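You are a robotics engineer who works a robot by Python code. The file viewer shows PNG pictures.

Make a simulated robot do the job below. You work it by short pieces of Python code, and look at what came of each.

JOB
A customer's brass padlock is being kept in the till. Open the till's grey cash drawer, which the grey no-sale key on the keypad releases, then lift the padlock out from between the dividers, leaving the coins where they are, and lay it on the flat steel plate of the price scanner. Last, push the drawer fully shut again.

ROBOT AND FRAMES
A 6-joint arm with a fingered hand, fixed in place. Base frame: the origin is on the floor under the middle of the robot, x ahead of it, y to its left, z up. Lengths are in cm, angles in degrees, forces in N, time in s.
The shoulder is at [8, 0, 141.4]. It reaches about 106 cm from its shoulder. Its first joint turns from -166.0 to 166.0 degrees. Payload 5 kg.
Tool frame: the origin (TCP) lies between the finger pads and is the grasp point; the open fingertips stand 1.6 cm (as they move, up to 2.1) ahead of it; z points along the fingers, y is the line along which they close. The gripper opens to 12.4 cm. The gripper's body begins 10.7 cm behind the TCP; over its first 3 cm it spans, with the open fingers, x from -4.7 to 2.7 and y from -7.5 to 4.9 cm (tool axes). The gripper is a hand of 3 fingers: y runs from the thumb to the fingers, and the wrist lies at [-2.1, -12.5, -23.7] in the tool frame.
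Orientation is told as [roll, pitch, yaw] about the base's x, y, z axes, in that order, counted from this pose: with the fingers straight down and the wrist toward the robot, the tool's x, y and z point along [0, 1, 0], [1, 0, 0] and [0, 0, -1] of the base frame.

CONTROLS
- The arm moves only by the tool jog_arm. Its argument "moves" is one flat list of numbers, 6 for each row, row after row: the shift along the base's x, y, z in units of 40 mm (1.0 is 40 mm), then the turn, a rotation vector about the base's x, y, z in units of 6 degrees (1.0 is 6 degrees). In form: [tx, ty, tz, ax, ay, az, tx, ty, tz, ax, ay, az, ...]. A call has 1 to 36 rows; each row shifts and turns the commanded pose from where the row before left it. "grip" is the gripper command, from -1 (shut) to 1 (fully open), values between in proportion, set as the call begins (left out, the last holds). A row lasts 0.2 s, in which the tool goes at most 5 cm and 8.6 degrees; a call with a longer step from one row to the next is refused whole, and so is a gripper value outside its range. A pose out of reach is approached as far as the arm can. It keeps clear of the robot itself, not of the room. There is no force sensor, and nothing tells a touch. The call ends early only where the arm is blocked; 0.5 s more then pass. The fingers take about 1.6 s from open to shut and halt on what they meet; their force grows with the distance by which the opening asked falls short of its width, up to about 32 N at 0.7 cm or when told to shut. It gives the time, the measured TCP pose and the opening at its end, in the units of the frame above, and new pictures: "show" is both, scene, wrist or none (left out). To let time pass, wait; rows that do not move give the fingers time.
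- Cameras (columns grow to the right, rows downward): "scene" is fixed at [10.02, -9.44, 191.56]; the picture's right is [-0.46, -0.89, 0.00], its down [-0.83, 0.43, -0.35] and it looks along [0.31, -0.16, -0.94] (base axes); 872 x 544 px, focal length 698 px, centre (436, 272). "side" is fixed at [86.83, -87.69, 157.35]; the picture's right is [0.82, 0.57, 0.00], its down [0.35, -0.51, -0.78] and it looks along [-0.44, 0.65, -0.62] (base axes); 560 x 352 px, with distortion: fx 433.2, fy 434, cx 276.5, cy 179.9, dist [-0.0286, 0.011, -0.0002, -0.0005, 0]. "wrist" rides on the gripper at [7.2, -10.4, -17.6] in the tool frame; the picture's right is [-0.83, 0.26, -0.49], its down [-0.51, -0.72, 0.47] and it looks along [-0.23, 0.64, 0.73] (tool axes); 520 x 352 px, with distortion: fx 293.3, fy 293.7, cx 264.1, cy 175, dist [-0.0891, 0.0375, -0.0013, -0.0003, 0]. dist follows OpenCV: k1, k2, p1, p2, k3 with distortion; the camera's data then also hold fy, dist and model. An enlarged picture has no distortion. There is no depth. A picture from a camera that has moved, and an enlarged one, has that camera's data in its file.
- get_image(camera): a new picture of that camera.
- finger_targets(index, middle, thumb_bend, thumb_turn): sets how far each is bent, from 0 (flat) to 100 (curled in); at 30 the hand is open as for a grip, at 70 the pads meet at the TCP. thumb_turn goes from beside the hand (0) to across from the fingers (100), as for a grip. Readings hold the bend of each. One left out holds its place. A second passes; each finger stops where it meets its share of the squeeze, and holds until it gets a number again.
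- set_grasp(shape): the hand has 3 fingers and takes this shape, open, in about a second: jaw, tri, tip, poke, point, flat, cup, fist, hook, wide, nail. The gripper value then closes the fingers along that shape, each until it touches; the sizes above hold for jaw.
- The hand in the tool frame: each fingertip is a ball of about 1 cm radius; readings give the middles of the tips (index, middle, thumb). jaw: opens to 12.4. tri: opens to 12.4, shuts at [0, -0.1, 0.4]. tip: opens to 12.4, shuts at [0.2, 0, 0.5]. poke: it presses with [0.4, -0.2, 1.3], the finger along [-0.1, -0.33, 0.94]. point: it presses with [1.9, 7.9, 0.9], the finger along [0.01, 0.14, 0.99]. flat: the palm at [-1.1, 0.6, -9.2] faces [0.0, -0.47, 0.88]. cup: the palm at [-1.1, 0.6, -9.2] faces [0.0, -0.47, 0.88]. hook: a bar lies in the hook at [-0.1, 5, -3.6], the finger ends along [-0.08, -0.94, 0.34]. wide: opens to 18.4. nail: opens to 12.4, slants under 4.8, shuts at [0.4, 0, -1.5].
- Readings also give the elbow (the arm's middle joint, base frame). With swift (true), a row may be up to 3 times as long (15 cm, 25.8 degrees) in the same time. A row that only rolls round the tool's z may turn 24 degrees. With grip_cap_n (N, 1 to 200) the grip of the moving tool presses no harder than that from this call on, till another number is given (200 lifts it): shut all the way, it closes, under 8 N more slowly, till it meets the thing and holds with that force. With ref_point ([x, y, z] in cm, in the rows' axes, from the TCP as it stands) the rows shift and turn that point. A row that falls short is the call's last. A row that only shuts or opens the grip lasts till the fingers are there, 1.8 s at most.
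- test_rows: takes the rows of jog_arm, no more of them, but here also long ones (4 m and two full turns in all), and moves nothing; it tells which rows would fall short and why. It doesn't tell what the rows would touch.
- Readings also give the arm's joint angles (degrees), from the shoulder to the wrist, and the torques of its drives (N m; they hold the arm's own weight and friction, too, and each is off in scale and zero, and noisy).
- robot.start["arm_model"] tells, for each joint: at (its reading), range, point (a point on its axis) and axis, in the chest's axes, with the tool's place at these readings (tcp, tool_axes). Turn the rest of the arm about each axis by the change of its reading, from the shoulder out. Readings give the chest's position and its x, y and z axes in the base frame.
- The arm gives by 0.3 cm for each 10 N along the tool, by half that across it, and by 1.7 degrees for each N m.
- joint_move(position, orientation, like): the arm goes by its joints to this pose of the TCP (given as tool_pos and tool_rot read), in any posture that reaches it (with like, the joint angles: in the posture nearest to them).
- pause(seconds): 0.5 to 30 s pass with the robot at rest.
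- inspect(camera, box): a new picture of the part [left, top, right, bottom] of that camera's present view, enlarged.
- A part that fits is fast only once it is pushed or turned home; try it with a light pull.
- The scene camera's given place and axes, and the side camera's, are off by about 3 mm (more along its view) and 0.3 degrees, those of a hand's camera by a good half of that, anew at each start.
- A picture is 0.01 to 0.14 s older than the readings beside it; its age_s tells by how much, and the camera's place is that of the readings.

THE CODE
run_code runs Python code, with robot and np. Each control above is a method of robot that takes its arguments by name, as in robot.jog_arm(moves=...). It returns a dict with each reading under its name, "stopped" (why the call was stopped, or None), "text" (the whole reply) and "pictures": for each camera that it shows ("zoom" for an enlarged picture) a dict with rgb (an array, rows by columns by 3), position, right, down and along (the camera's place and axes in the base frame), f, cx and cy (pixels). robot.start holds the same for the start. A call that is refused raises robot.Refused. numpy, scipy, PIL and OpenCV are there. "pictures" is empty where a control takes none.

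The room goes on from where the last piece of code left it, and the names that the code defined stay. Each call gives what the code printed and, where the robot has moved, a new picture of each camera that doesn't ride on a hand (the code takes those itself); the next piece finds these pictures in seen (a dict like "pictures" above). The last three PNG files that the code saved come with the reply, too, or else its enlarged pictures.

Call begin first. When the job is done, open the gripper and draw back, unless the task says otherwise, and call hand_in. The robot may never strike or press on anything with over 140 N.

Request:
begin()

```text
The code runs in /workdir/runs/start0.
time_s: 0.0
tool_pos: [61.76, -41.56, 114.7]
tool_rot: [0.0, 0.0, 0.0]
finger_gap: 12.34
shape: jaw
bend: [30.0, 30.0, 30.0, 97.0]
fingertips: [[0.93, 7.13, 0.42], [-1.56, 7.15, 0.54], [0.05, -7.23, 0.28]]
joint angles: [46.6, 44.5, 0.0, 92.1, 27.2, -107.2, -31.5]
joint torques: [-1.6, 29.49, -0.23, 7.15, 0.84, 0.92, 0.28]
elbow: [29.93, -23.14, 114.33]
chest position: [0.01, -0.08, 141.44]
chest axes: [[1.0, -0.0002, 0.0], [0.0002, 1.0, 0.0001], [0.0, -0.0001, 1.0]]
at 0 s; pictures: scene, side
```

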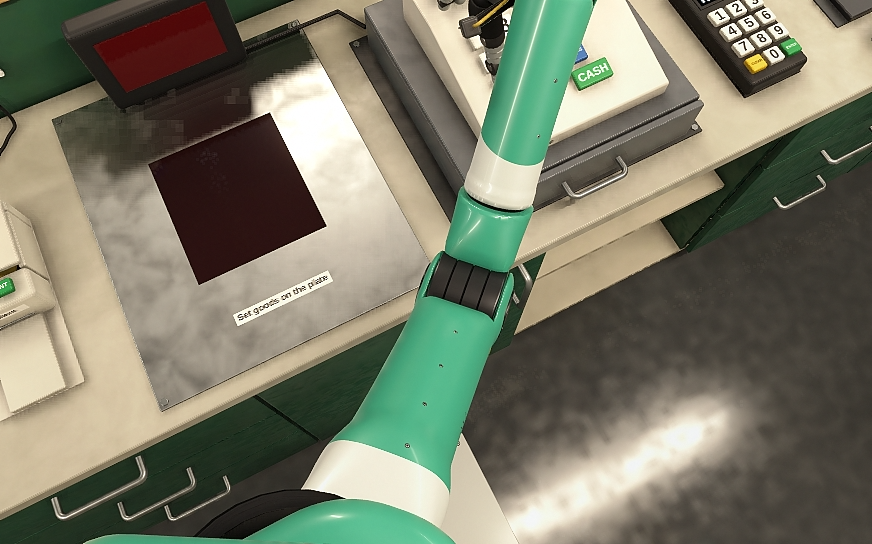

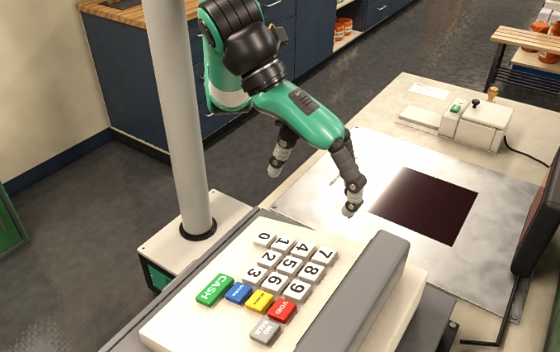

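```python
import pprint
for k,v in robot.start.items():
    if k not in('pictures','text'): print(k, v)
for k,p in robot.start['pictures'].items(): print(k,{a:b for a,b in p.items() if a!='rgb'})
from PIL import Image
r=robot.get_image(camera='wrist')
p=r['pictures']['wrist'];print({a:b for a,b in p.items() if a!='rgb'})
Image.fromarray(p['rgb']).save('w.png')
r=robot.inspect(camera='side',box=[180,210,380,352])
Image.fromarray(r['pictures']['zoom']['rgb']).save('z1.png')
print({a:b for a,b in r['pictures']['zoom'].items() if a!='rgb'})
r=robot.inspect(camera='scene',box=[440,0,740,230])
Image.fromarray(r['pictures']['zoom']['rgb']).save('z2.png')
```

```text
stopped None
time_s 0.0
tool_pos [61.76, -41.56, 114.7]
tool_rot [0.0, 0.0, 0.0]
finger_gap 12.34
shape jaw
bend [30.0, 30.0, 30.0, 97.0]
fingertips [[0.93, 7.13, 0.42], [-1.56, 7.15, 0.54], [0.05, -7.23, 0.28]]
joint angles [46.6, 44.5, 0.0, 92.1, 27.2, -107.2, -31.5]
joint torques [-1.6, 29.49, -0.23, 7.15, 0.84, 0.92, 0.28]
elbow [29.93, -23.14, 114.33]
chest position [0.01, -0.08, 141.44]
chest axes [[1.0, -0.0002, 0.0], [0.0002, 1.0, 0.0001], [0.0, -0.0001, 1.0]]
arm_model {'at': [46.61, 44.51, 0.0, 92.07, 27.22, -107.19, -31.5], 'range': [[-164.0, 164.0], [-66.0, 124.0], [0.0, 0.0], [2.0, 147.0], [-164.0, 164.0], [-115.0, 55.0], [-172.0, 172.0]], 'point': [[8.0, 0.01, 10.69], [8.0, 0.01, 0.02], [13.99, -6.33, -8.86], [29.92, -23.19, -26.8], [37.46, -31.16, -20.97], [49.28, -43.66, -2.79], [53.49, -43.66, -8.38]], 'axis': [[0.0, -0.0001, -1.0], [-0.7267, -0.687, 0.0], [0.0, 0.0, 0.0], [-0.7267, -0.687, 0.0], [0.4722, -0.4994, 0.7263], [-0.4179, -0.8524, -0.3144], [0.6019, -0.0005, -0.7986]], 'slides': [False, False, False, False, False, False, False], 'tcp': [61.76, -41.53, -26.54], 'tool_axes': [[0.0008, 1.0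, -0.0001], [1.0, -0.0008, 0.0001], [0.0001, -0.0001, -1.0]]}
scene {'position': array([ 10.02,  -9.44, 191.56]), 'right': array([-0.4557, -0.8901,  0.    ]), 'down': array([-0.8343,  0.4271, -0.3485]), 'along': array([ 0.3103, -0.1588, -0.9373]), 'f': 698.5, 'cx': 436.0, 'cy': 272.0, 'age_s': 0.023}
wrist {'position': array([ 51.38, -34.14, 132.47]), 'right': array([ 0.2608, -0.8309,  0.4915]), 'down': array([-0.7234, -0.5054, -0.4704]), 'along': array([ 0.6392, -0.2328, -0.7329]), 'f': 293.3, 'cx': 264.1, 'cy': 175.0, 'fy': 293.7, 'dist': array([-0.0891,  0.0375, -0.0013, -0.0003,  0.    ]), 'model': 'radial', 'age_s': 0.043}
side {'position': array([ 86.83, -87.69, 157.35]), 'right': array([0.8242, 0.5663, 0.    ]), 'down': array([ 0.3519, -0.5121, -0.7836]), 'along': array([-0.4438,  0.6458, -0.6213]), 'f': 433.2, 'cx': 276.5, 'cy': 179.9, 'fy': 434.0, 'dist': array([-0.0286,  0.011 , -0.0002, -0.0005,  0.    ]), 'model': 'radial', 'age_s': 0.037}
{'position': array([ 51.38, -34.14, 132.47]), 'right': array([ 0.2608, -0.8309,  0.4915]), 'down': array([-0.7234, -0.5054, -0.4704]), 'along': array([ 0.6392, -0.2328, -0.7329]), 'f': 293.3, 'cx': 264.1, 'cy': 175.0, 'fy': 293.7, 'dist': array([-0.0891,  0.0375, -0.0013, -0.0003,  0.    ]), 'model': 'radial', 'age_s': 0.043}
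{'position': array([ 86.83, -87.69, 157.35]), 'right': array([0.8242, 0.5663, 0.    ]), 'down': array([ 0.3519, -0.5121, -0.7836]), 'along': array([-0.4438,  0.6458, -0.6213]), 'f': 1062.1, 'cx': 271.1, 'cy': -73.9, 'age_s': 0.037}
at 0 s; pictures: w.png, z1.png, z2.png
```

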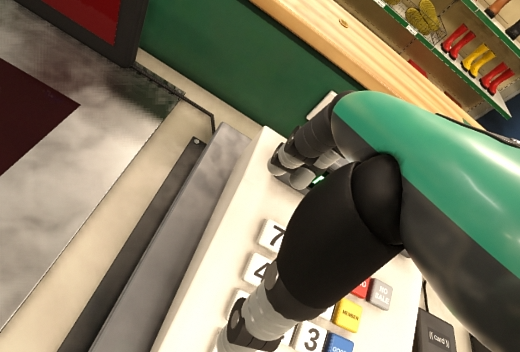

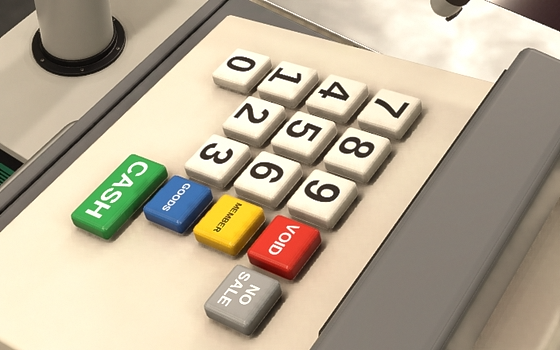

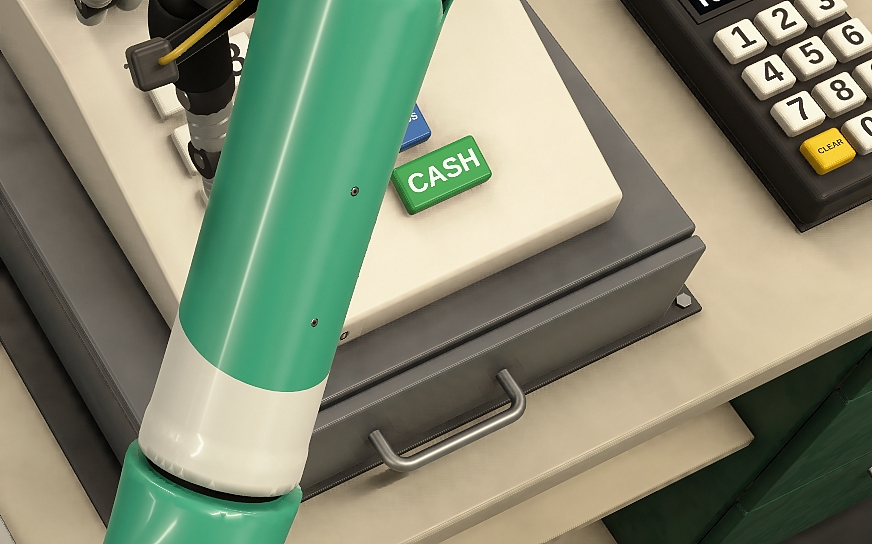

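```python
import cv2
from scipy.spatial.transform import Rotation as Rot
np.set_printoptions(precision=2,suppress=True)
def Kd(p):
    return np.array([[p['f'],0,p['cx']],[0,p.get('fy',p['f']),p['cy']],[0,0,1.]]), np.array(p.get('dist',np.zeros(5)),float)
def ray(p,uv):
    K,d=Kd(p)
    x,y=cv2.undistortPoints(np.array([[uv]],float),K,d)[0,0]
    v=p['right']*x+p['down']*y+p['along']
    return np.array(p['position'],float),v/np.linalg.norm(v)
def tri(*obs):
    A=np.zeros((3,3));b=np.zeros(3);rs=[]
    for p,uv in obs:
        o,v=ray(p,uv);M=np.eye(3)-np.outer(v,v);A+=M;b+=M@o;rs.append((o,M))
    X=np.linalg.solve(A,b)
    return X,[round(float(np.linalg.norm(M@(X-o))),2) for o,M in rs]
def atz(p,uv,z):
    o,v=ray(p,uv);return o+v*(z-o[2])/v[2]
def atx(p,uv,x):
    o,v=ray(p,uv);return o+v*(x-o[0])/v[0]
def proj(p,X):
    K,d=Kd(p);X=np.atleast_2d(X).astype(float)-p['position']
    C=np.stack([X@p['right'],X@p['down'],X@p['along']],1)
    return cv2.projectPoints(C,np.zeros(3),np.zeros(3),K,d)[0][:,0]
def zoom(cam,box,name):
    z=robot.inspect(camera=cam,box=box)['pictures']['zoom'];Image.fromarray(z['rgb']).save(name);return z
def shot(cam,name=None):
    z=robot.get_image(camera=cam)['pictures'][cam]
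    if name: Image.fromarray(z['rgb']).save(name)
    return z
S=robot.start['pictures']
zs=robot.inspect(camera='side',box=[180,210,380,352])['pictures']['zoom']
zc=robot.inspect(camera='scene',box=[440,0,740,230])['pictures']['zoom']
print('cash',tri((zs,(119,192)),(zc,(442,172))))
print('nosale',tri((zs,(243,295)),(S['wrist'],(383,293))))
print('member',tri((zs,(228,219)),(S['wrist'],(349,315))))
print('7',tri((zs,(390,110)),(S['wrist'],(275,235))))
print('plate corner',tri((S['scene'],(163,409)),(S['side'],(359,127))))
print('window',tri((S['scene'],(199,284)),(S['side'],(405,167))),tri((S['scene'],(326,226)),(S['side'],(369,211))),tri((S['scene'],(271,113)),(S['side'],(451,247))),tri((S['scene'],(149,164)),(S['side'],(478,193))))
print('corner till',tri((zc,(620,197)),(S['side'],(140,334))))
```

```text
cash (array([ 56.29, -59.4 , 104.51]), [0.11, 0.11])
nosale (array([ 67.36, -62.1 , 106.81]), [0.06, 0.06])
member (array([ 63.31, -57.99, 105.65]), [0.06, 0.06])
7 (array([ 67.35, -45.95, 106.49]), [0.07, 0.07])
plate corner (array([43.56, 18.71, 88.59]), [0.33, 0.33])
window (array([61.37,  8.1 , 87.09]), [1.51, 1.51]) (array([ 61.  , -13.96,  87.69]), [1.45, 1.45]) (array([ 81.96, -14.99,  89.66]), [0.23, 0.23]) (array([82.05,  6.68, 89.59]), [0.27, 0.27])
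corner till (array([ 51.02, -70.17, 101.65]), [0.0, 0.0])
at 0 s; pictures: 005_zoom.png, 006_zoom.png
```

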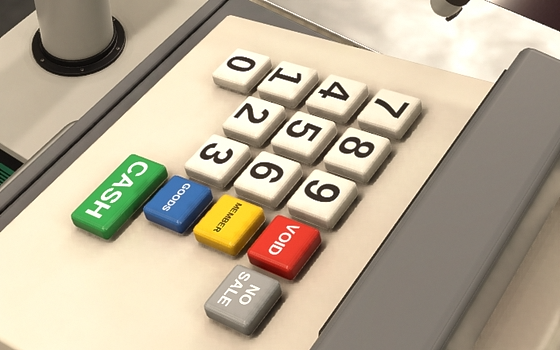

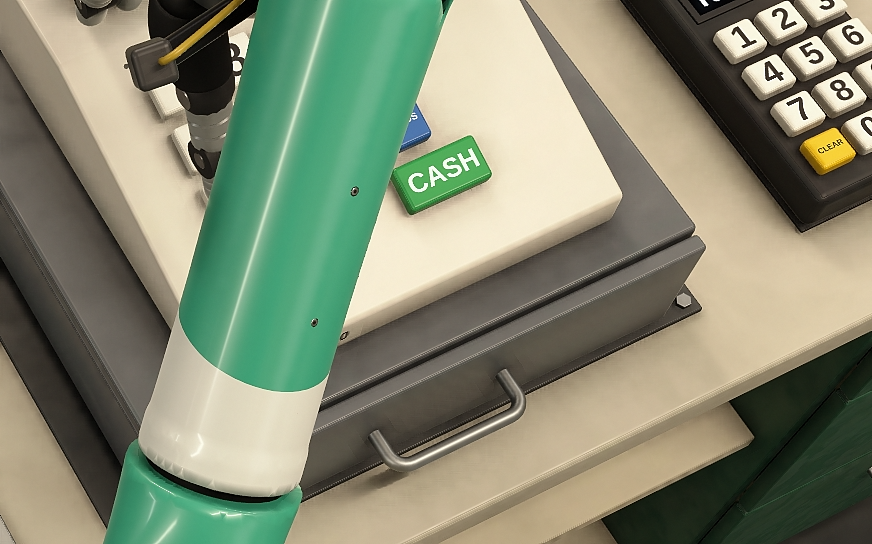

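```python
AM=robot.start['arm_model'];CH=np.array(robot.start['chest position'])
R0=np.array([[0,1,0],[1,0,0],[0,0,-1.]]).T
def Rof(rpy): return Rot.from_euler('xyz',rpy,degrees=True).as_matrix()@R0
def rpyof(R): return Rot.from_matrix(R@R0.T).as_euler('xyz',degrees=True)
def fk(q):
    R=np.eye(3);t=np.zeros(3);pts=[]
    for i in range(7):
        a=np.array(AM['axis'][i]);p=np.array(AM['point'][i])
        pts.append(R@p+t+CH)
        if np.linalg.norm(a)<.5: continue
        Ri=Rot.from_rotvec(a/np.linalg.norm(a)*np.radians(q[i]-AM['at'][i])).as_matrix()
        t=R@(p-Ri@p)+t;R=R@Ri
    return R@np.array(AM['tcp'])+t+CH,R@np.array(AM['tool_axes']).T,np.array(pts)
from scipy.optimize import least_squares
def ik(P,R,q0):
    idx=[0,1,3,4,5,6];rg=np.array(AM['range'])[idx]
    def f(x):
        q=np.zeros(7);q[idx]=x;p,r,_=fk(q)
        return np.r_[p-P,Rot.from_matrix(r@R.T).as_rotvec()*30]
    s=least_squares(f,np.clip(np.array(q0)[idx],rg[:,0]+.1,rg[:,1]-.1),bounds=(rg[:,0],rg[:,1]))
    q=np.zeros(7);q[idx]=s.x
    return q,np.linalg.norm(s.fun)
cur=robot.start
def st(r=None):
    r=r or cur
    print('t',r['time_s'],'pos',r['tool_pos'],'rot',r['tool_rot'],'gap',r['finger_gap'],'stop',r['stopped'],'\n q',r['joint angles'],'elb',r['elbow'],'tq',r['joint torques'],'\n tips',r['fingertips'],r['bend'])
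CMD=[np.array(cur['tool_pos'],float),Rof(cur['tool_rot'])]
def rows(P,R=None,step=2.5,astep=6,frm=None):
    p0,r0=frm or CMD
    R=r0 if R is None else R
    d=np.array(P,float)-p0;rv=np.degrees(Rot.from_matrix(R@r0.T).as_rotvec())
    n=int(max(1,np.ceil(np.linalg.norm(d)/step),np.ceil(np.linalg.norm(rv)/astep)))
    return [list(d/n/4)+list(rv/n/6)]*n
def go(P,R=None,step=2.5,astep=6,**kw):
    global cur
    if R is not None and np.shape(R)==(3,): R=Rof(R)
    rs=rows(P,R,step,astep)
    for i in range(0,len(rs),36):
        cur=robot.jog_arm(moves=[float(x) for r in rs[i:i+36] for x in r],**kw)
        if cur['stopped']:
            print('STOPPED',cur['text']);sync();return cur
    CMD[0]=np.array(P,float)
    if R is not None: CMD[1]=R
    return cur
def sync():
    CMD[0]=np.array(cur['tool_pos'],float);CMD[1]=Rof(cur['tool_rot'])
def test(P,R=None):
    if R is not None and np.shape(R)==(3,): R=Rof(R)
    print(robot.test_rows(moves=[float(x) for r in rows(P,R,4,8) for x in r])['text'])
print(fk(cur['joint angles']))
test([61.76,-41.56,122])
go([61.76,-41.56,122]);st()
test([62,0,122])
```

```text
(array([ 61.77, -41.6 , 114.9 ]), array([[ 0.,  1.,  0.],
       [ 1., -0., -0.],
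       [-0.,  0., -1.]]), array([[  8.01,  -0.07, 152.13],
       [  8.01,  -0.07, 141.46],
       [ 14.  ,  -6.41, 132.58],
       [ 29.93, -23.26, 114.63],
       [ 37.47, -31.23, 120.47],
       [ 49.29, -43.72, 138.65],
       [ 53.5 , -43.73, 133.06]]))
every row is in reach
fingertips at the last pose, as now bent (base frame): [[68.9, -40.6, 121.7], [69.0, -43.1, 121.6], [54.6, -41.5, 121.9]]
t 1.0 pos [61.56, -41.67, 122.11] rot [0.0, 0.0, 0.0] gap 12.36 stop None 
 q [46.7, 51.5, 0.0, 91.9, 28.4, -113.3, -28.2] elb [32.17, -25.51, 118.81] tq [-1.58, 29.96, -0.19, 6.08, 0.77, 0.88, 0.25] 
 tips [[0.93, 7.13, 0.42], [-1.56, 7.15, 0.54], [0.05, -7.23, 0.28]] [30.0, 30.0, 30.0, 97.0]
would fall short: row 2, 3, 4, 5, 6, 7, 8, 9, 10, 11 (row 2: joint 5 at its end (1 is at the shoulder); short by 3.9 cm and 0.0 degrees; no clear posture reaches the last pose from here; it does with the tool turned by [0.0, -15.0, 0.0] degrees about the base axes)
fingertips at the last pose, as now bent (base frame): [[69.1, 0.9, 121.7], [69.2, -1.6, 121.6], [54.8, 0.0, 121.9]]
at 1 s; pictures: scene, side
```

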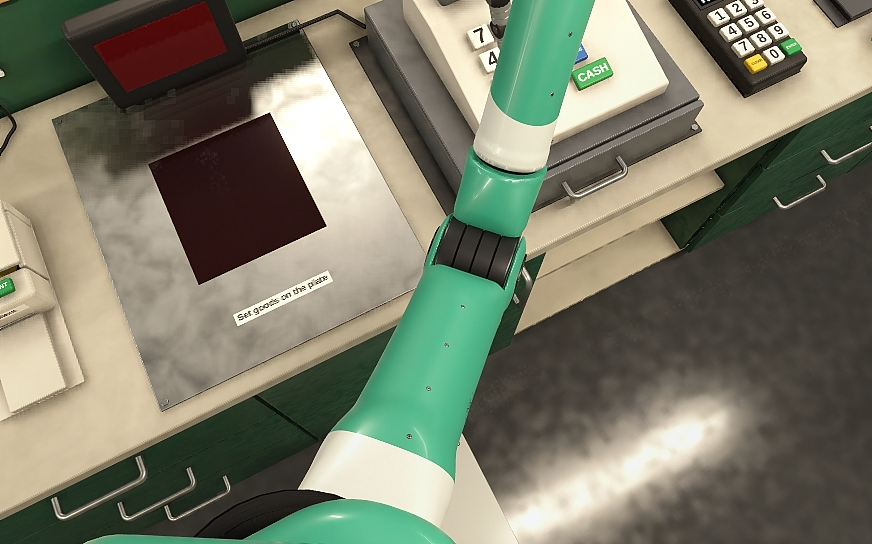

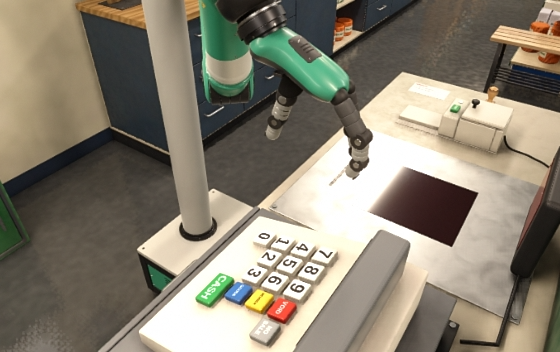

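```python
test([62,-41.56,120],[0,-20,0])
go([62,-41.56,120],[0,-20,0])
test([64,-8,118],[0,-20,0])
go([64,-8,118],[0,-20,0]);st()
cur=robot.set_grasp(shape='poke');st()
zc1=zoom('scene',[340,0,740,250],'z1.png')
w1=shot('wrist','w.png')
zs1=zoom('side',[120,170,500,352],'z2.png')
```

```text
every row is in reach
fingertips at the last pose, as now bent (base frame): [[68.8, -40.6, 122.1], [68.9, -43.1, 122.1], [55.3, -41.5, 117.4]]
every row is in reach
fingertips at the last pose, as now bent (base frame): [[70.8, -7.1, 120.2], [70.9, -9.6, 120.1], [57.3, -8.0, 115.5]]
t 5.5 pos [64.06, -8.05, 118.22] rot [-0.2, -20.0, -0.3] gap 12.36 stop None 
 q [15.4, 21.7, 0.0, 134.4, 12.7, -99.8, -6.4] elb [26.32, -5.02, 104.04] tq [-1.48, 20.05, -0.33, 5.24, 0.38, 1.72, 0.32] 
 tips [[0.93, 7.13, 0.42], [-1.56, 7.15, 0.54], [0.05, -7.23, 0.28]] [30.0, 30.0, 30.0, 97.0]
t 7.1 pos [64.07, -8.08, 118.22] rot [-0.1, -20.0, -0.2] gap 0.01 stop None 
 q [15.6, 21.7, 0.0, 134.4, 13.1, -99.7, -6.4] elb [26.14, -5.08, 104.45] tq [-1.23, 19.69, -0.03, 5.19, 0.29, 1.51, 0.27] 
 tips [[0.27, 0.79, 0.58], [-1.23, -0.42, -5.4], [1.37, 0.19, -4.62]] [68.0, 91.0, 100.0, 94.0]
at 7 s; pictures: scene, side, z1.png, w.png, z2.png
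```

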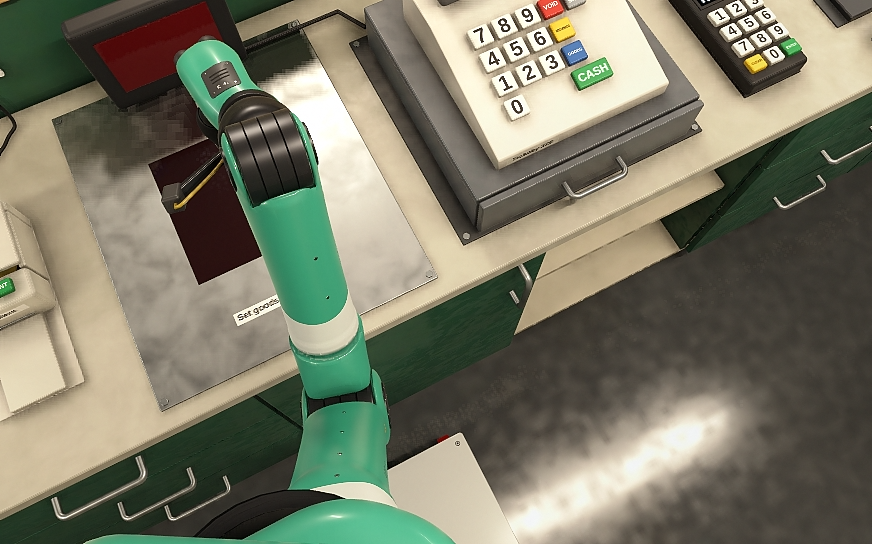

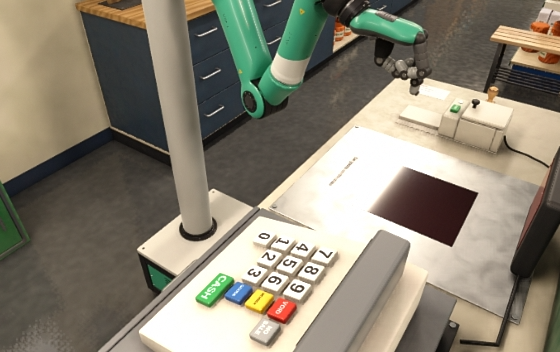

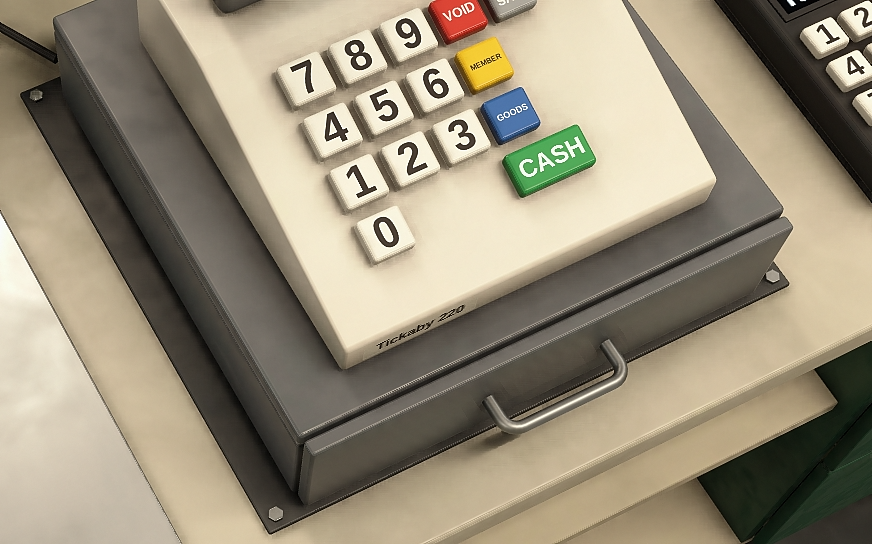

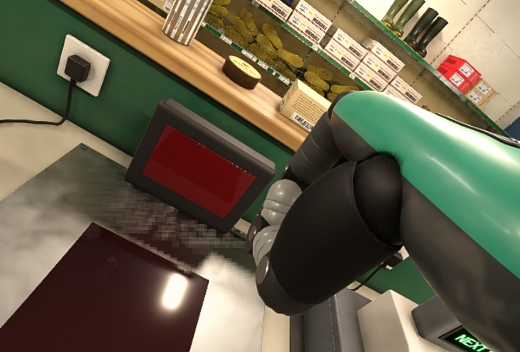

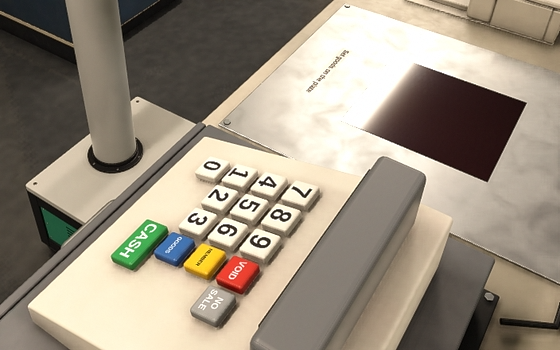

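```python
for n,a,b in [('0',(386,232),(212,167)),('7',(305,78),(302,190)),('9',(408,33),(260,243)),('3',(462,133),(197,219)),('void',(459,11),(238,269)),('member',(486,62),(205,256)),('goods',(511,112),(173,245)),('cash',(550,156),(139,241))]:
    print(n,tri((zc1,a),(zs1,b)))
print('drawer box corner',tri((zc1,(301,440)),(zs1,(207,125))))
print('plate screw',tri((seen['scene'],(429,273)),(zs1,(227,123))))
print('plate screw2',tri((seen['scene'],(166,402)),(zs1,(348,6))))
print('back screw',tri((zc1,(37,95)),(zs1,(490,297))))
a=zoom('scene',[490,0,610,75],'z1.png')
b=zoom('side',[230,295,320,352],'z2.png')
c=zoom('side',[290,210,500,352],'z3.png')
```

```text
0 (array([ 56.24, -46.54, 104.49]), [0.16, 0.16])
7 (array([ 67.7 , -46.31, 107.56]), [0.13, 0.13])
9 (array([ 67.75, -54.43, 107.52]), [0.22, 0.22])
3 (array([ 60.05, -54.45, 105.78]), [0.17, 0.17])
void (array([ 67.69, -58.29, 107.77]), [0.13, 0.13])
member (array([ 63.84, -58.3 , 106.76]), [0.08, 0.08])
goods (array([ 60.04, -58.36, 105.71]), [0.2, 0.2])
cash (array([ 56.33, -59.4 , 104.71]), [0.16, 0.16])
drawer box corner (array([ 47.59, -35.83,  98.6 ]), [0.2, 0.2])
plate screw (array([ 43.95, -25.78,  89.67]), [0.19, 0.19])
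plate screw2 (array([43.77, 17.54, 89.5 ]), [0.03, 0.03])
back screw (array([ 88.05, -33.86,  90.06]), [0.22, 0.22])
at 7 s; pictures: z1.png, z2.png, z3.png
```

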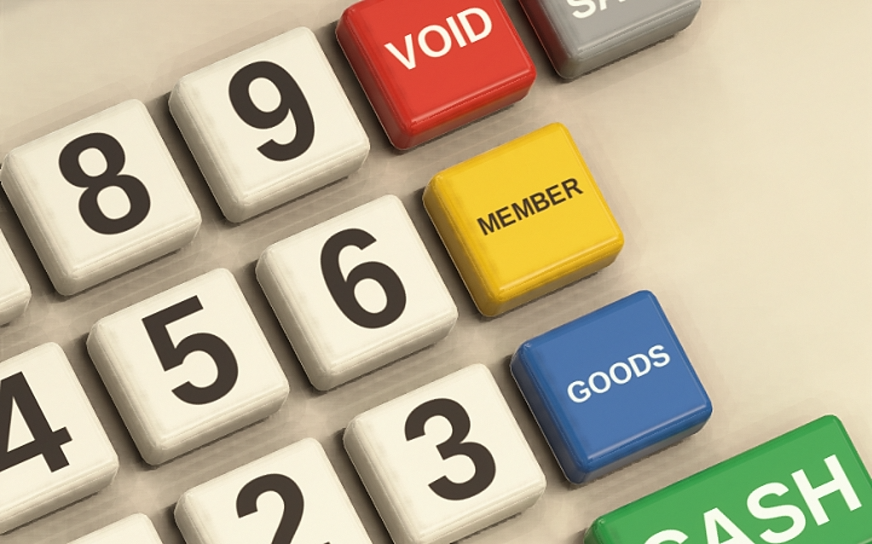

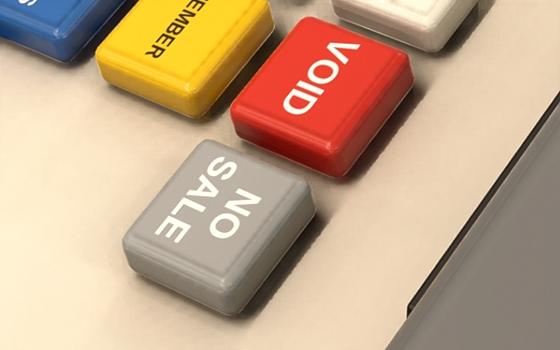

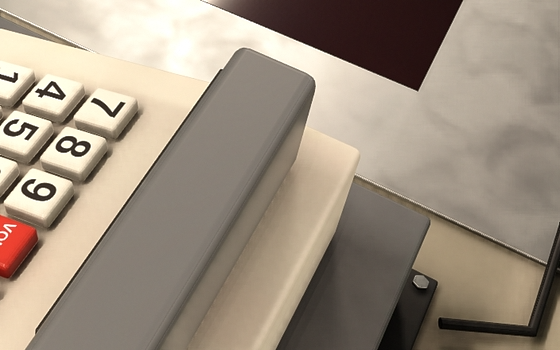

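```python
q0=cur['joint angles']
for P,r in [([66.7,-62.6,108.8],[0,-25,0]),([66.7,-62.6,108.8],[0,-20,-30]),([66.7,-62.6,108.8],[0,-15,0]),([40,-54,94],[0,0,0]),([40,-54,94],[0,0,-45]),([30,-54,94],[0,0,0]),([30,-54,94],[0,0,-60]),([20,-54,94],[0,0,0]),([20,-54,94],[0,0,-60]),([35,-54,110],[0,0,0]),([35,-54,110],[0,0,-60]),([35,-54,94],[0,0,-90]),([55,-15,91],[0,0,0]),([55,-15,110],[0,0,0])]:
    q,e=ik(np.array(P),Rof(r),q0);print(P,r,q,round(e,2),'elb',fk(q)[2][3],'wr',fk(q)[2][5])
print('handle',atz(zc1,(510,428),94),atz(zc1,(622,378),94),atx(zc1,(490,402),46),atx(zc1,(607,345),46))
print('front',atz(zc1,(310,447),98.6),atz(zc1,(791,223),98.6),atz(zc1,(782,212),98.6))
print('display',tri((c,(243,47)),(w1,(411,308))))
test([62,-62.5,120],[0,-25,0])
```

```text
[66.7, -62.6, 108.8] [0, -25, 0] [ 60.    59.25   0.    39.08  55.34 -68.35 -67.2 ] 0.0 elb [ 26.85 -32.71 123.64] wr [ 45.35 -64.74 125.05]
[66.7, -62.6, 108.8] [0, -20, -30] [ 53.41  46.     0.    68.04  22.33 -61.25 -24.45] 0.0 elb [ 27.44 -26.25 115.48] wr [ 48.44 -54.53 126.85]
[66.7, -62.6, 108.8] [0, -15, 0] [ 57.95  65.05   0.    32.6   45.08 -70.57 -62.97] 0.0 elb [ 28.86 -33.38 127.54] wr [ 48.5  -64.74 128.51]
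[40, -54, 94] [0, 0, 0] [ 70.81  29.47   0.    83.11  34.94 -97.12 -61.5 ] 0.0 elb [ 15.85 -22.61 107.28] wr [ 27.52 -56.14 117.75]
[40, -54, 94] [0, 0, -45] [ 65.09  18.98   0.    99.8   12.   -83.64 -17.63] 0.0 elb [ 15.27 -15.71 103.5 ] wr [ 29.66 -46.69 117.75]
[30, -54, 94] [0, 0, 0] [  80.37   26.07    0.     88.7    37.71 -104.08  -67.35] 0.0 elb [ 11.65 -21.56 105.92] wr [ 17.52 -56.14 117.75]
[30, -54, 94] [0, 0, -60] [ 72.54  12.6    0.   109.04   7.53 -85.34 -10.69] 0.0 elb [ 11.88 -12.39 101.82] wr [ 21.91 -44.27 117.75]
[20, -54, 94] [0, 0, 0] [  90.5    25.01    0.     90.42   39.92 -110.34  -74.4 ] 0.0 elb [  7.82 -21.2  105.52] wr [  7.52 -56.14 117.75]
[20, -54, 94] [0, 0, -60] [ 84.96  10.14   0.   112.38  14.71 -88.24 -20.85] 0.0 elb [  8.99 -11.23 101.3 ] wr [ 11.91 -44.27 117.75]
[35, -54, 110] [0, 0, 0] [  75.56   37.41    0.     95.86   40.66 -115.    -51.49] 0.73 elb [ 15.08 -27.54 110.9 ] wr [ 22.44 -56.11 133.25]
[35, -54, 110] [0, 0, -60] [  66.85   27.85    0.    115.44    4.29 -106.44   -4.26] 0.0 elb [ 17.   -21.12 106.62] wr [ 26.91 -44.27 133.75]
[35, -54, 94] [0, 0, -90] [ 59.06  15.11   0.   105.5  -18.04 -87.84  26.29] 0.0 elb [ 15.53 -12.63 102.42] wr [ 32.86 -41.53 117.75]
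[55, -15, 91] [0, 0, 0] [ 26.31   0.81   0.   118.78  15.51 -85.72 -22.74] 0.0 elb [ 12.08  -2.09 100.02] wr [ 42.52 -17.14 114.75]
[55, -15, 110] [0, 0, 0] [  26.37   18.41    0.    132.15   17.29 -115.    -13.96] 0.35 elb [ 23.11  -7.57 103.33] wr [ 42.41 -17.13 133.44]
handle [ 43.66 -50.72  94.  ] [ 43.42 -60.    94.  ] [ 46.   -50.41  94.26] [ 46.   -60.19  94.57]
front [ 47.01 -35.99  98.6 ] [ 46.92 -75.16  98.6 ] [ 47.99 -75.12  98.6 ]
display (array([ 74.07, -38.55, 109.93]), [1.13, 1.13])
every row is in reach
fingertips at the last pose, as now bent (base frame): [[63.1, -62.1, 119.9], [59.4, -63.7, 124.8], [60.2, -61.0, 124.4]]
at 7 s; pictures: scene, side
```

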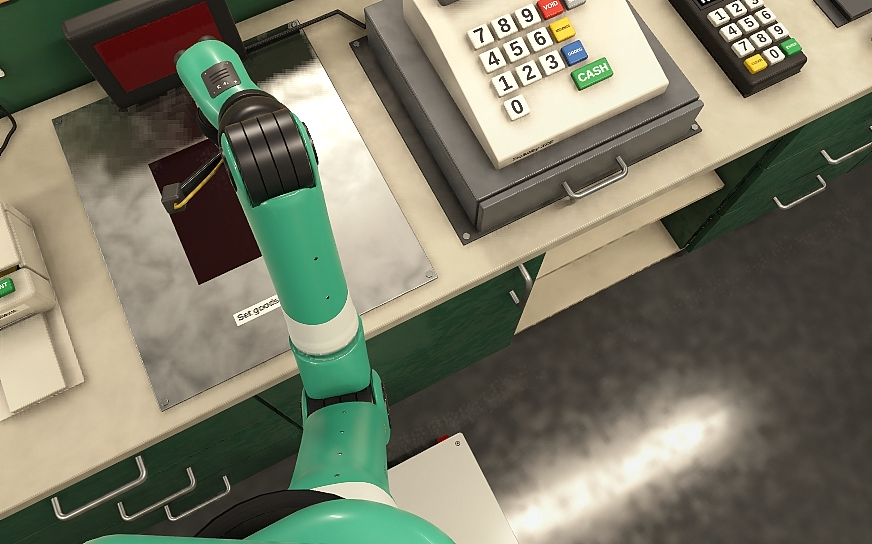

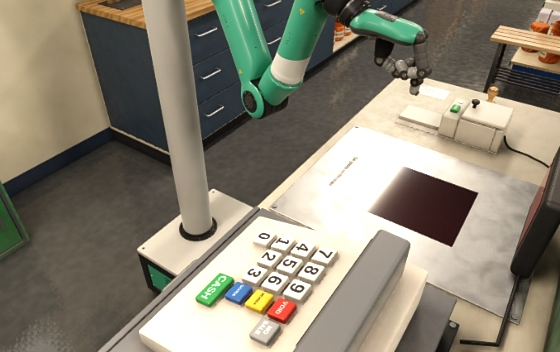

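```python
go([62,-62.5,120],[0,-22,0]);st()
w2=shot('wrist','w.png')
s2=zoom('side',[130,150,430,352],'z2.png')
def tips(r=None):
    r=r or cur
    return np.array(r['tool_pos'])+np.array(r['fingertips'])@Rof(r['tool_rot']).T
print(tips())
print(proj(w2,[67.6,-62.3,107.4]),proj(s2,tips()))
```

```text
t 12.2 pos [61.77, -62.36, 119.82] rot [0.2, -22.0, 0.2] gap 0.01 stop None 
 q [62.8, 60.4, 0.0, 56.2, 50.2, -83.2, -53.2] elb [25.47, -33.89, 124.17] tq [-1.47, 34.65, -0.15, 8.88, 1.47, 0.88, 0.26] 
 tips [[0.41, 0.1, 0.34], [-1.29, -0.55, -5.79], [0.84, -0.39, -5.0]] [71.0, 93.0, 100.0, 100.0]
[[ 61.99 -61.95 119.54]
 [ 59.1  -63.68 124.98]
 [ 59.53 -61.55 124.31]]
[[204.88 269.45]] [[187.52 163.81]
 [129.36 102.98]
 [157.63  95.01]]
at 12 s; pictures: scene, side, w.png, z2.png
```

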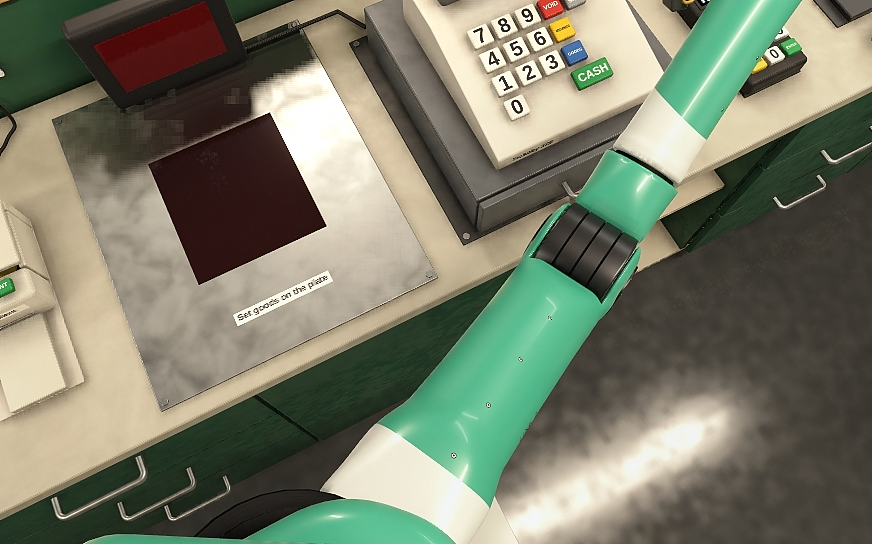

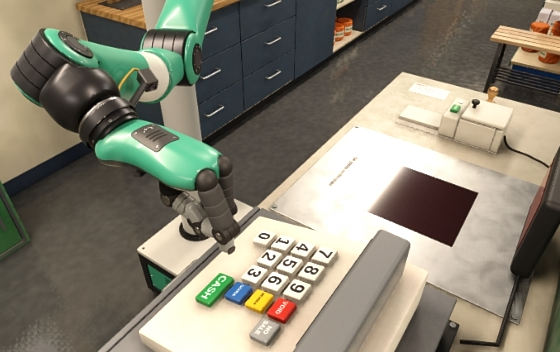

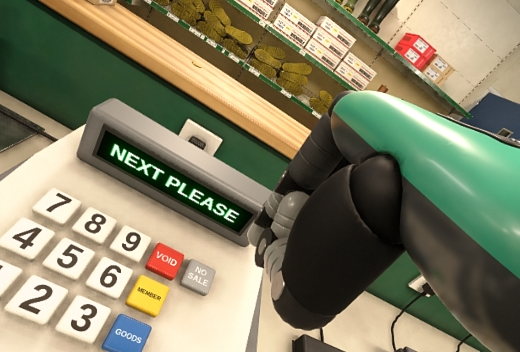

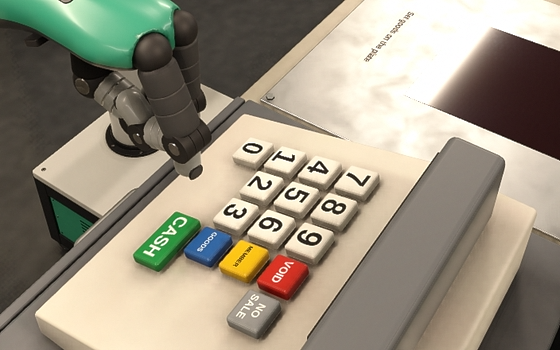

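```python
wz=zoom('wrist',[100,180,300,315],'z1.png')
print(wz['rgb'].shape)
print('ns',tri((w2,(199,276)),(b,(217,217))),tri((w2,(199,276)),(S['wrist'],(383,293))))
print('void',tri((w2,(166,260)),(b,(322,79))),tri((w2,(166,260)),(zc1,(459,11))))
print('7',tri((w2,(58,204)),(zs1,(302,190))),tri((w2,(58,204)),(zc1,(305,78))))
print('disp',tri((c,(243,47)),(w2,(97,107))))
print('dispTR', tri((c,(220,70)),(w2,(103,124))))
```

```text
(353, 520, 3)
ns (array([ 67.25, -62.06, 106.52]), [0.08, 0.08]) (array([ 67.22, -62.13, 106.7 ]), [0.14, 0.14])
void (array([ 67.19, -57.99, 106.6 ]), [0.13, 0.13]) (array([ 67.54, -58.24, 107.05]), [0.64, 0.64])
7 (array([ 67.26, -45.85, 106.67]), [0.14, 0.14]) (array([ 67.39, -46.16, 107.23]), [0.55, 0.55])
disp (array([ 74.41, -43.62, 114.2 ]), [0.07, 0.07])
dispTR (array([ 73.78, -45.04, 113.14]), [0.06, 0.06])
at 12 s; pictures: z1.png
```

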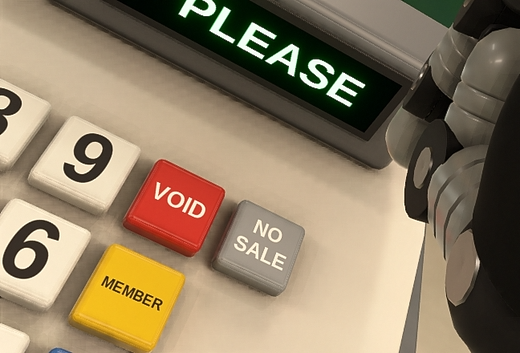

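```python
KEY=np.array([67.25,-62.15,106.65]);n=np.array([-0.259,0,0.966])
Rp=Rof([0,-22,0]);off=Rp@np.array([0.41,0.1,0.34])
go(KEY+n*6-off,Rp,step=1.5)
go(KEY+n*2.5-off,Rp,step=0.8);st();print(tips(), tips()[0]-KEY)
w3=zoom('wrist',[160,160,360,295],'z1.png')
s3=zoom('side',[200,250,360,352],'z2.png')
print(proj(w3,[KEY,tips()[0]]),proj(s3,[KEY,tips()[0]]))
```

```text
t 15.5 pos [66.47, -62.71, 109.45] rot [0.0, -22.1, 0.2] gap 0.01 stop None 
 q [59.6, 60.8, 0.0, 38.6, 52.1, -70.0, -65.0] elb [27.38, -32.89, 124.42] tq [-1.62, 35.58, -0.22, 9.94, 1.58, 0.53, 0.34] 
 tips [[0.41, 0.1, 0.34], [-1.29, -0.55, -5.79], [0.84, -0.39, -5.0]] [71.0, 93.0, 100.0, 100.0]
[[ 66.69 -62.3  109.17]
 [ 63.79 -64.01 114.61]
 [ 64.22 -61.88 113.94]] [-0.56 -0.15  2.52]
[[214.25 230.  ]
 [261.37 194.11]] [[224.09 275.76]
 [208.37 232.9 ]]
at 16 s; pictures: scene, side, z1.png, z2.png
```

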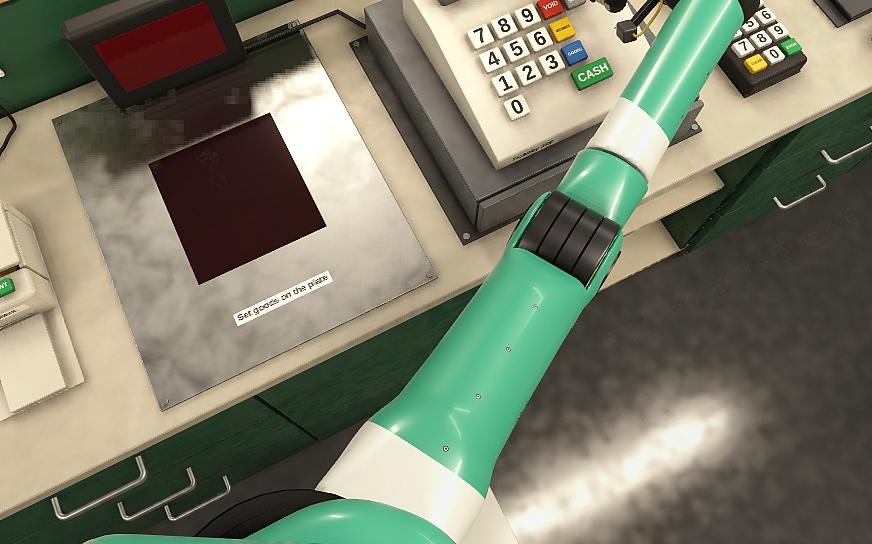

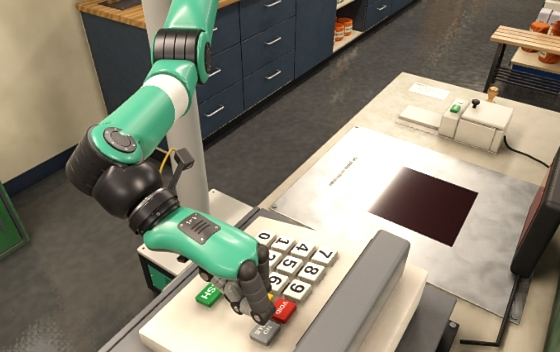

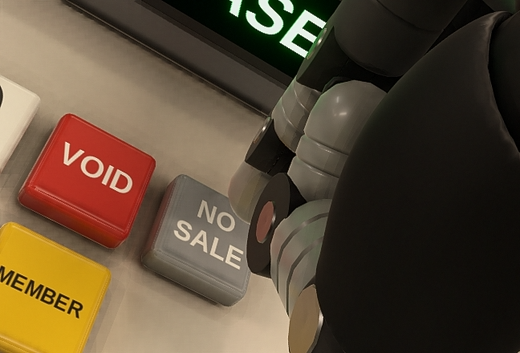

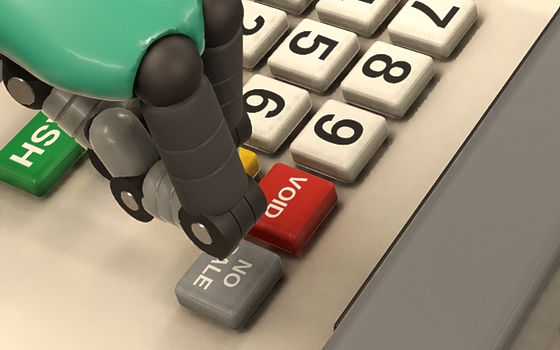

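```python
base=shot('scene')['rgb'].astype(float)
def dchg():
    a=shot('scene')['rgb'].astype(float)
    return np.abs(a-base)[195:260,470:540].mean()
for d in [1.3,0.9,0.6,0.3]:
    go(KEY+n*d-off,Rp,step=0.4)
    ch=dchg()
    print(d,'tip',(tips()[0]-KEY),(tips()[0]-KEY)@n,cur['joint torques'],cur['bend'],round(ch,1))
    if ch>10: break
w3=zoom('wrist',[160,160,360,295],'z1.png')
s3=zoom('side',[200,250,360,352],'z2.png')
```

```text
1.3 tip [-0.33 -0.04  1.43] 1.4695878204575312 [-1.53, 35.61, -0.25, 9.65, 1.7, 0.53, 0.31] [71.0, 93.0, 100.0, 100.0] 10.0
at 17 s; pictures: scene, side, z1.png, z2.png
```

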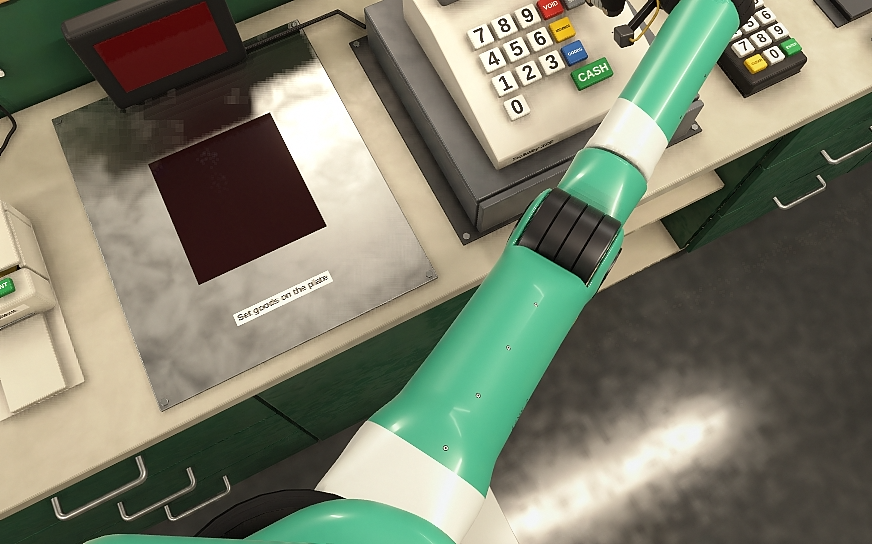

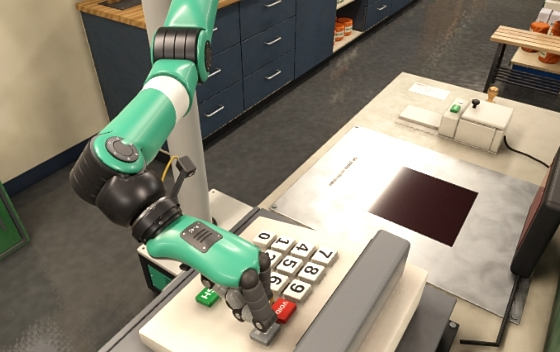

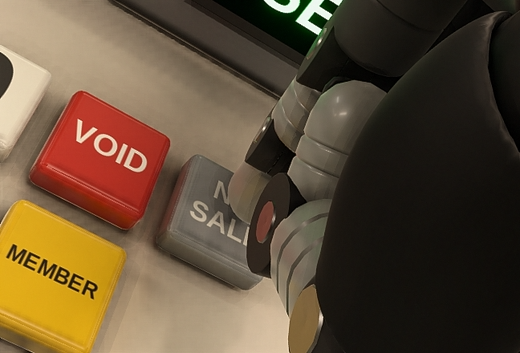

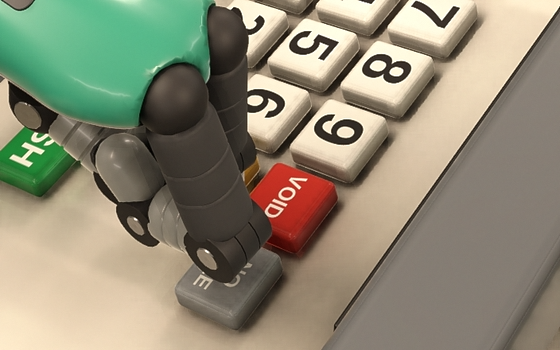

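```python
base=shot('scene')['rgb'].astype(float)
def dchg():
    a=shot('scene')['rgb'].astype(float)
    return np.abs(a-base)[200:250,470:503].mean()
for d in [0.8,0.5,0.2]:
    go(KEY+n*d-off,Rp,step=0.4)
    ch=dchg()
    print(d,'tip',(tips()[0]-KEY),(tips()[0]-KEY)@n,cur['joint torques'],cur['bend'],round(ch,1))
    if ch>10: break
w3=zoom('wrist',[160,160,360,295],'z1.png')
s3=zoom('side',[200,250,360,352],'z2.png')
```

```text
0.8 tip [-0.27  0.1   0.95] 0.9903678204575268 [-1.76, 34.83, -0.14, 9.64, 1.55, 0.32, 0.34] [71.0, 93.0, 100.0, 100.0] 1.1
0.5 tip [-0.28 -0.02  0.78] 0.8289847983747138 [-1.35, 34.63, -0.02, 8.59, 1.43, 0.43, 0.21] [71.0, 93.0, 100.0, 100.0] 40.0
at 19 s; pictures: scene, side, z1.png, z2.png
```

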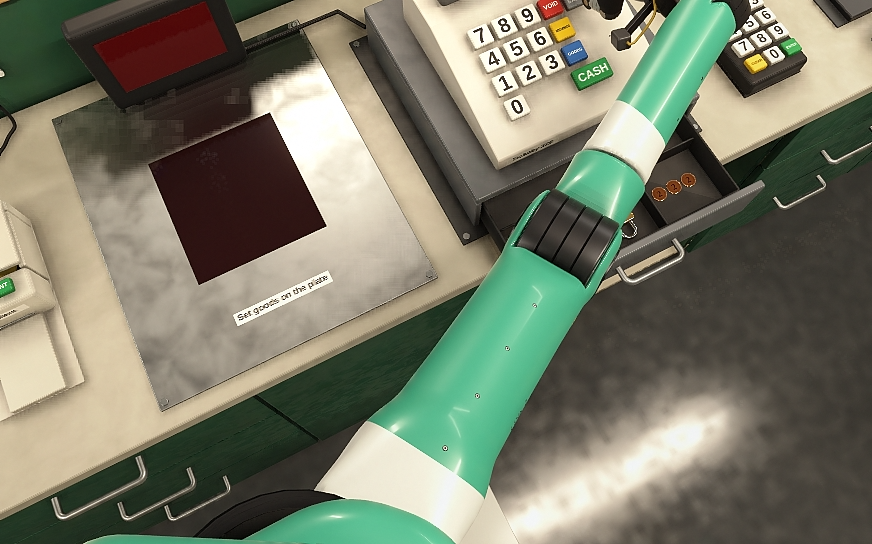

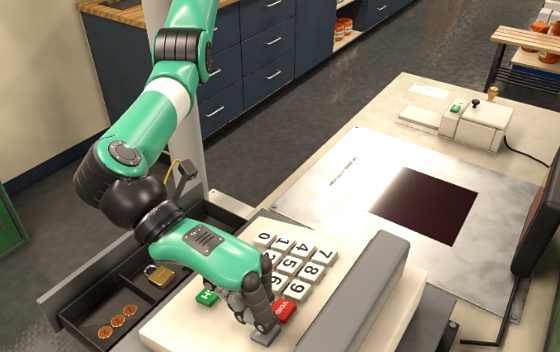

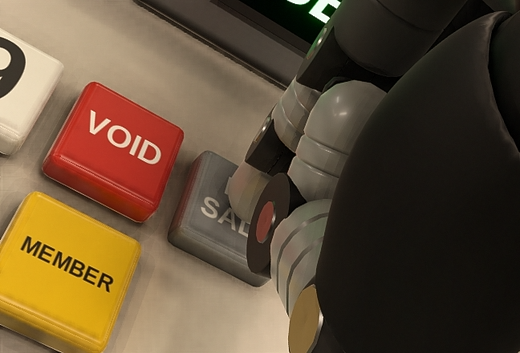

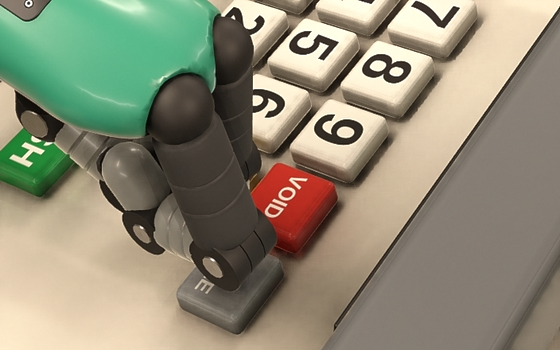

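```python
go(KEY+n*6-off,Rp,step=1.5)
go([62,-62.5,120],[0,-22,0])
go([64,-12,118],[0,-20,0],step=3);st()
dc=zoom('scene',[460,110,790,320],'z1.png')
ds=zoom('side',[20,180,290,352],'z2.png')
```

```text
t 24.9 pos [64.05, -11.87, 117.89] rot [0.1, -19.8, -0.1] gap 0.01 stop None 
 q [21.1, 22.5, 0.0, 132.1, 17.8, -99.2, -8.8] elb [26.07, -7.01, 104.94] tq [-1.39, 20.28, -0.07, 5.3, 0.48, 1.49, 0.33] 
 tips [[0.41, 0.1, 0.34], [-1.29, -0.55, -5.79], [0.84, -0.39, -5.0]] [71.0, 93.0, 100.0, 100.0]
at 25 s; pictures: scene, side, z1.png, z2.png
```

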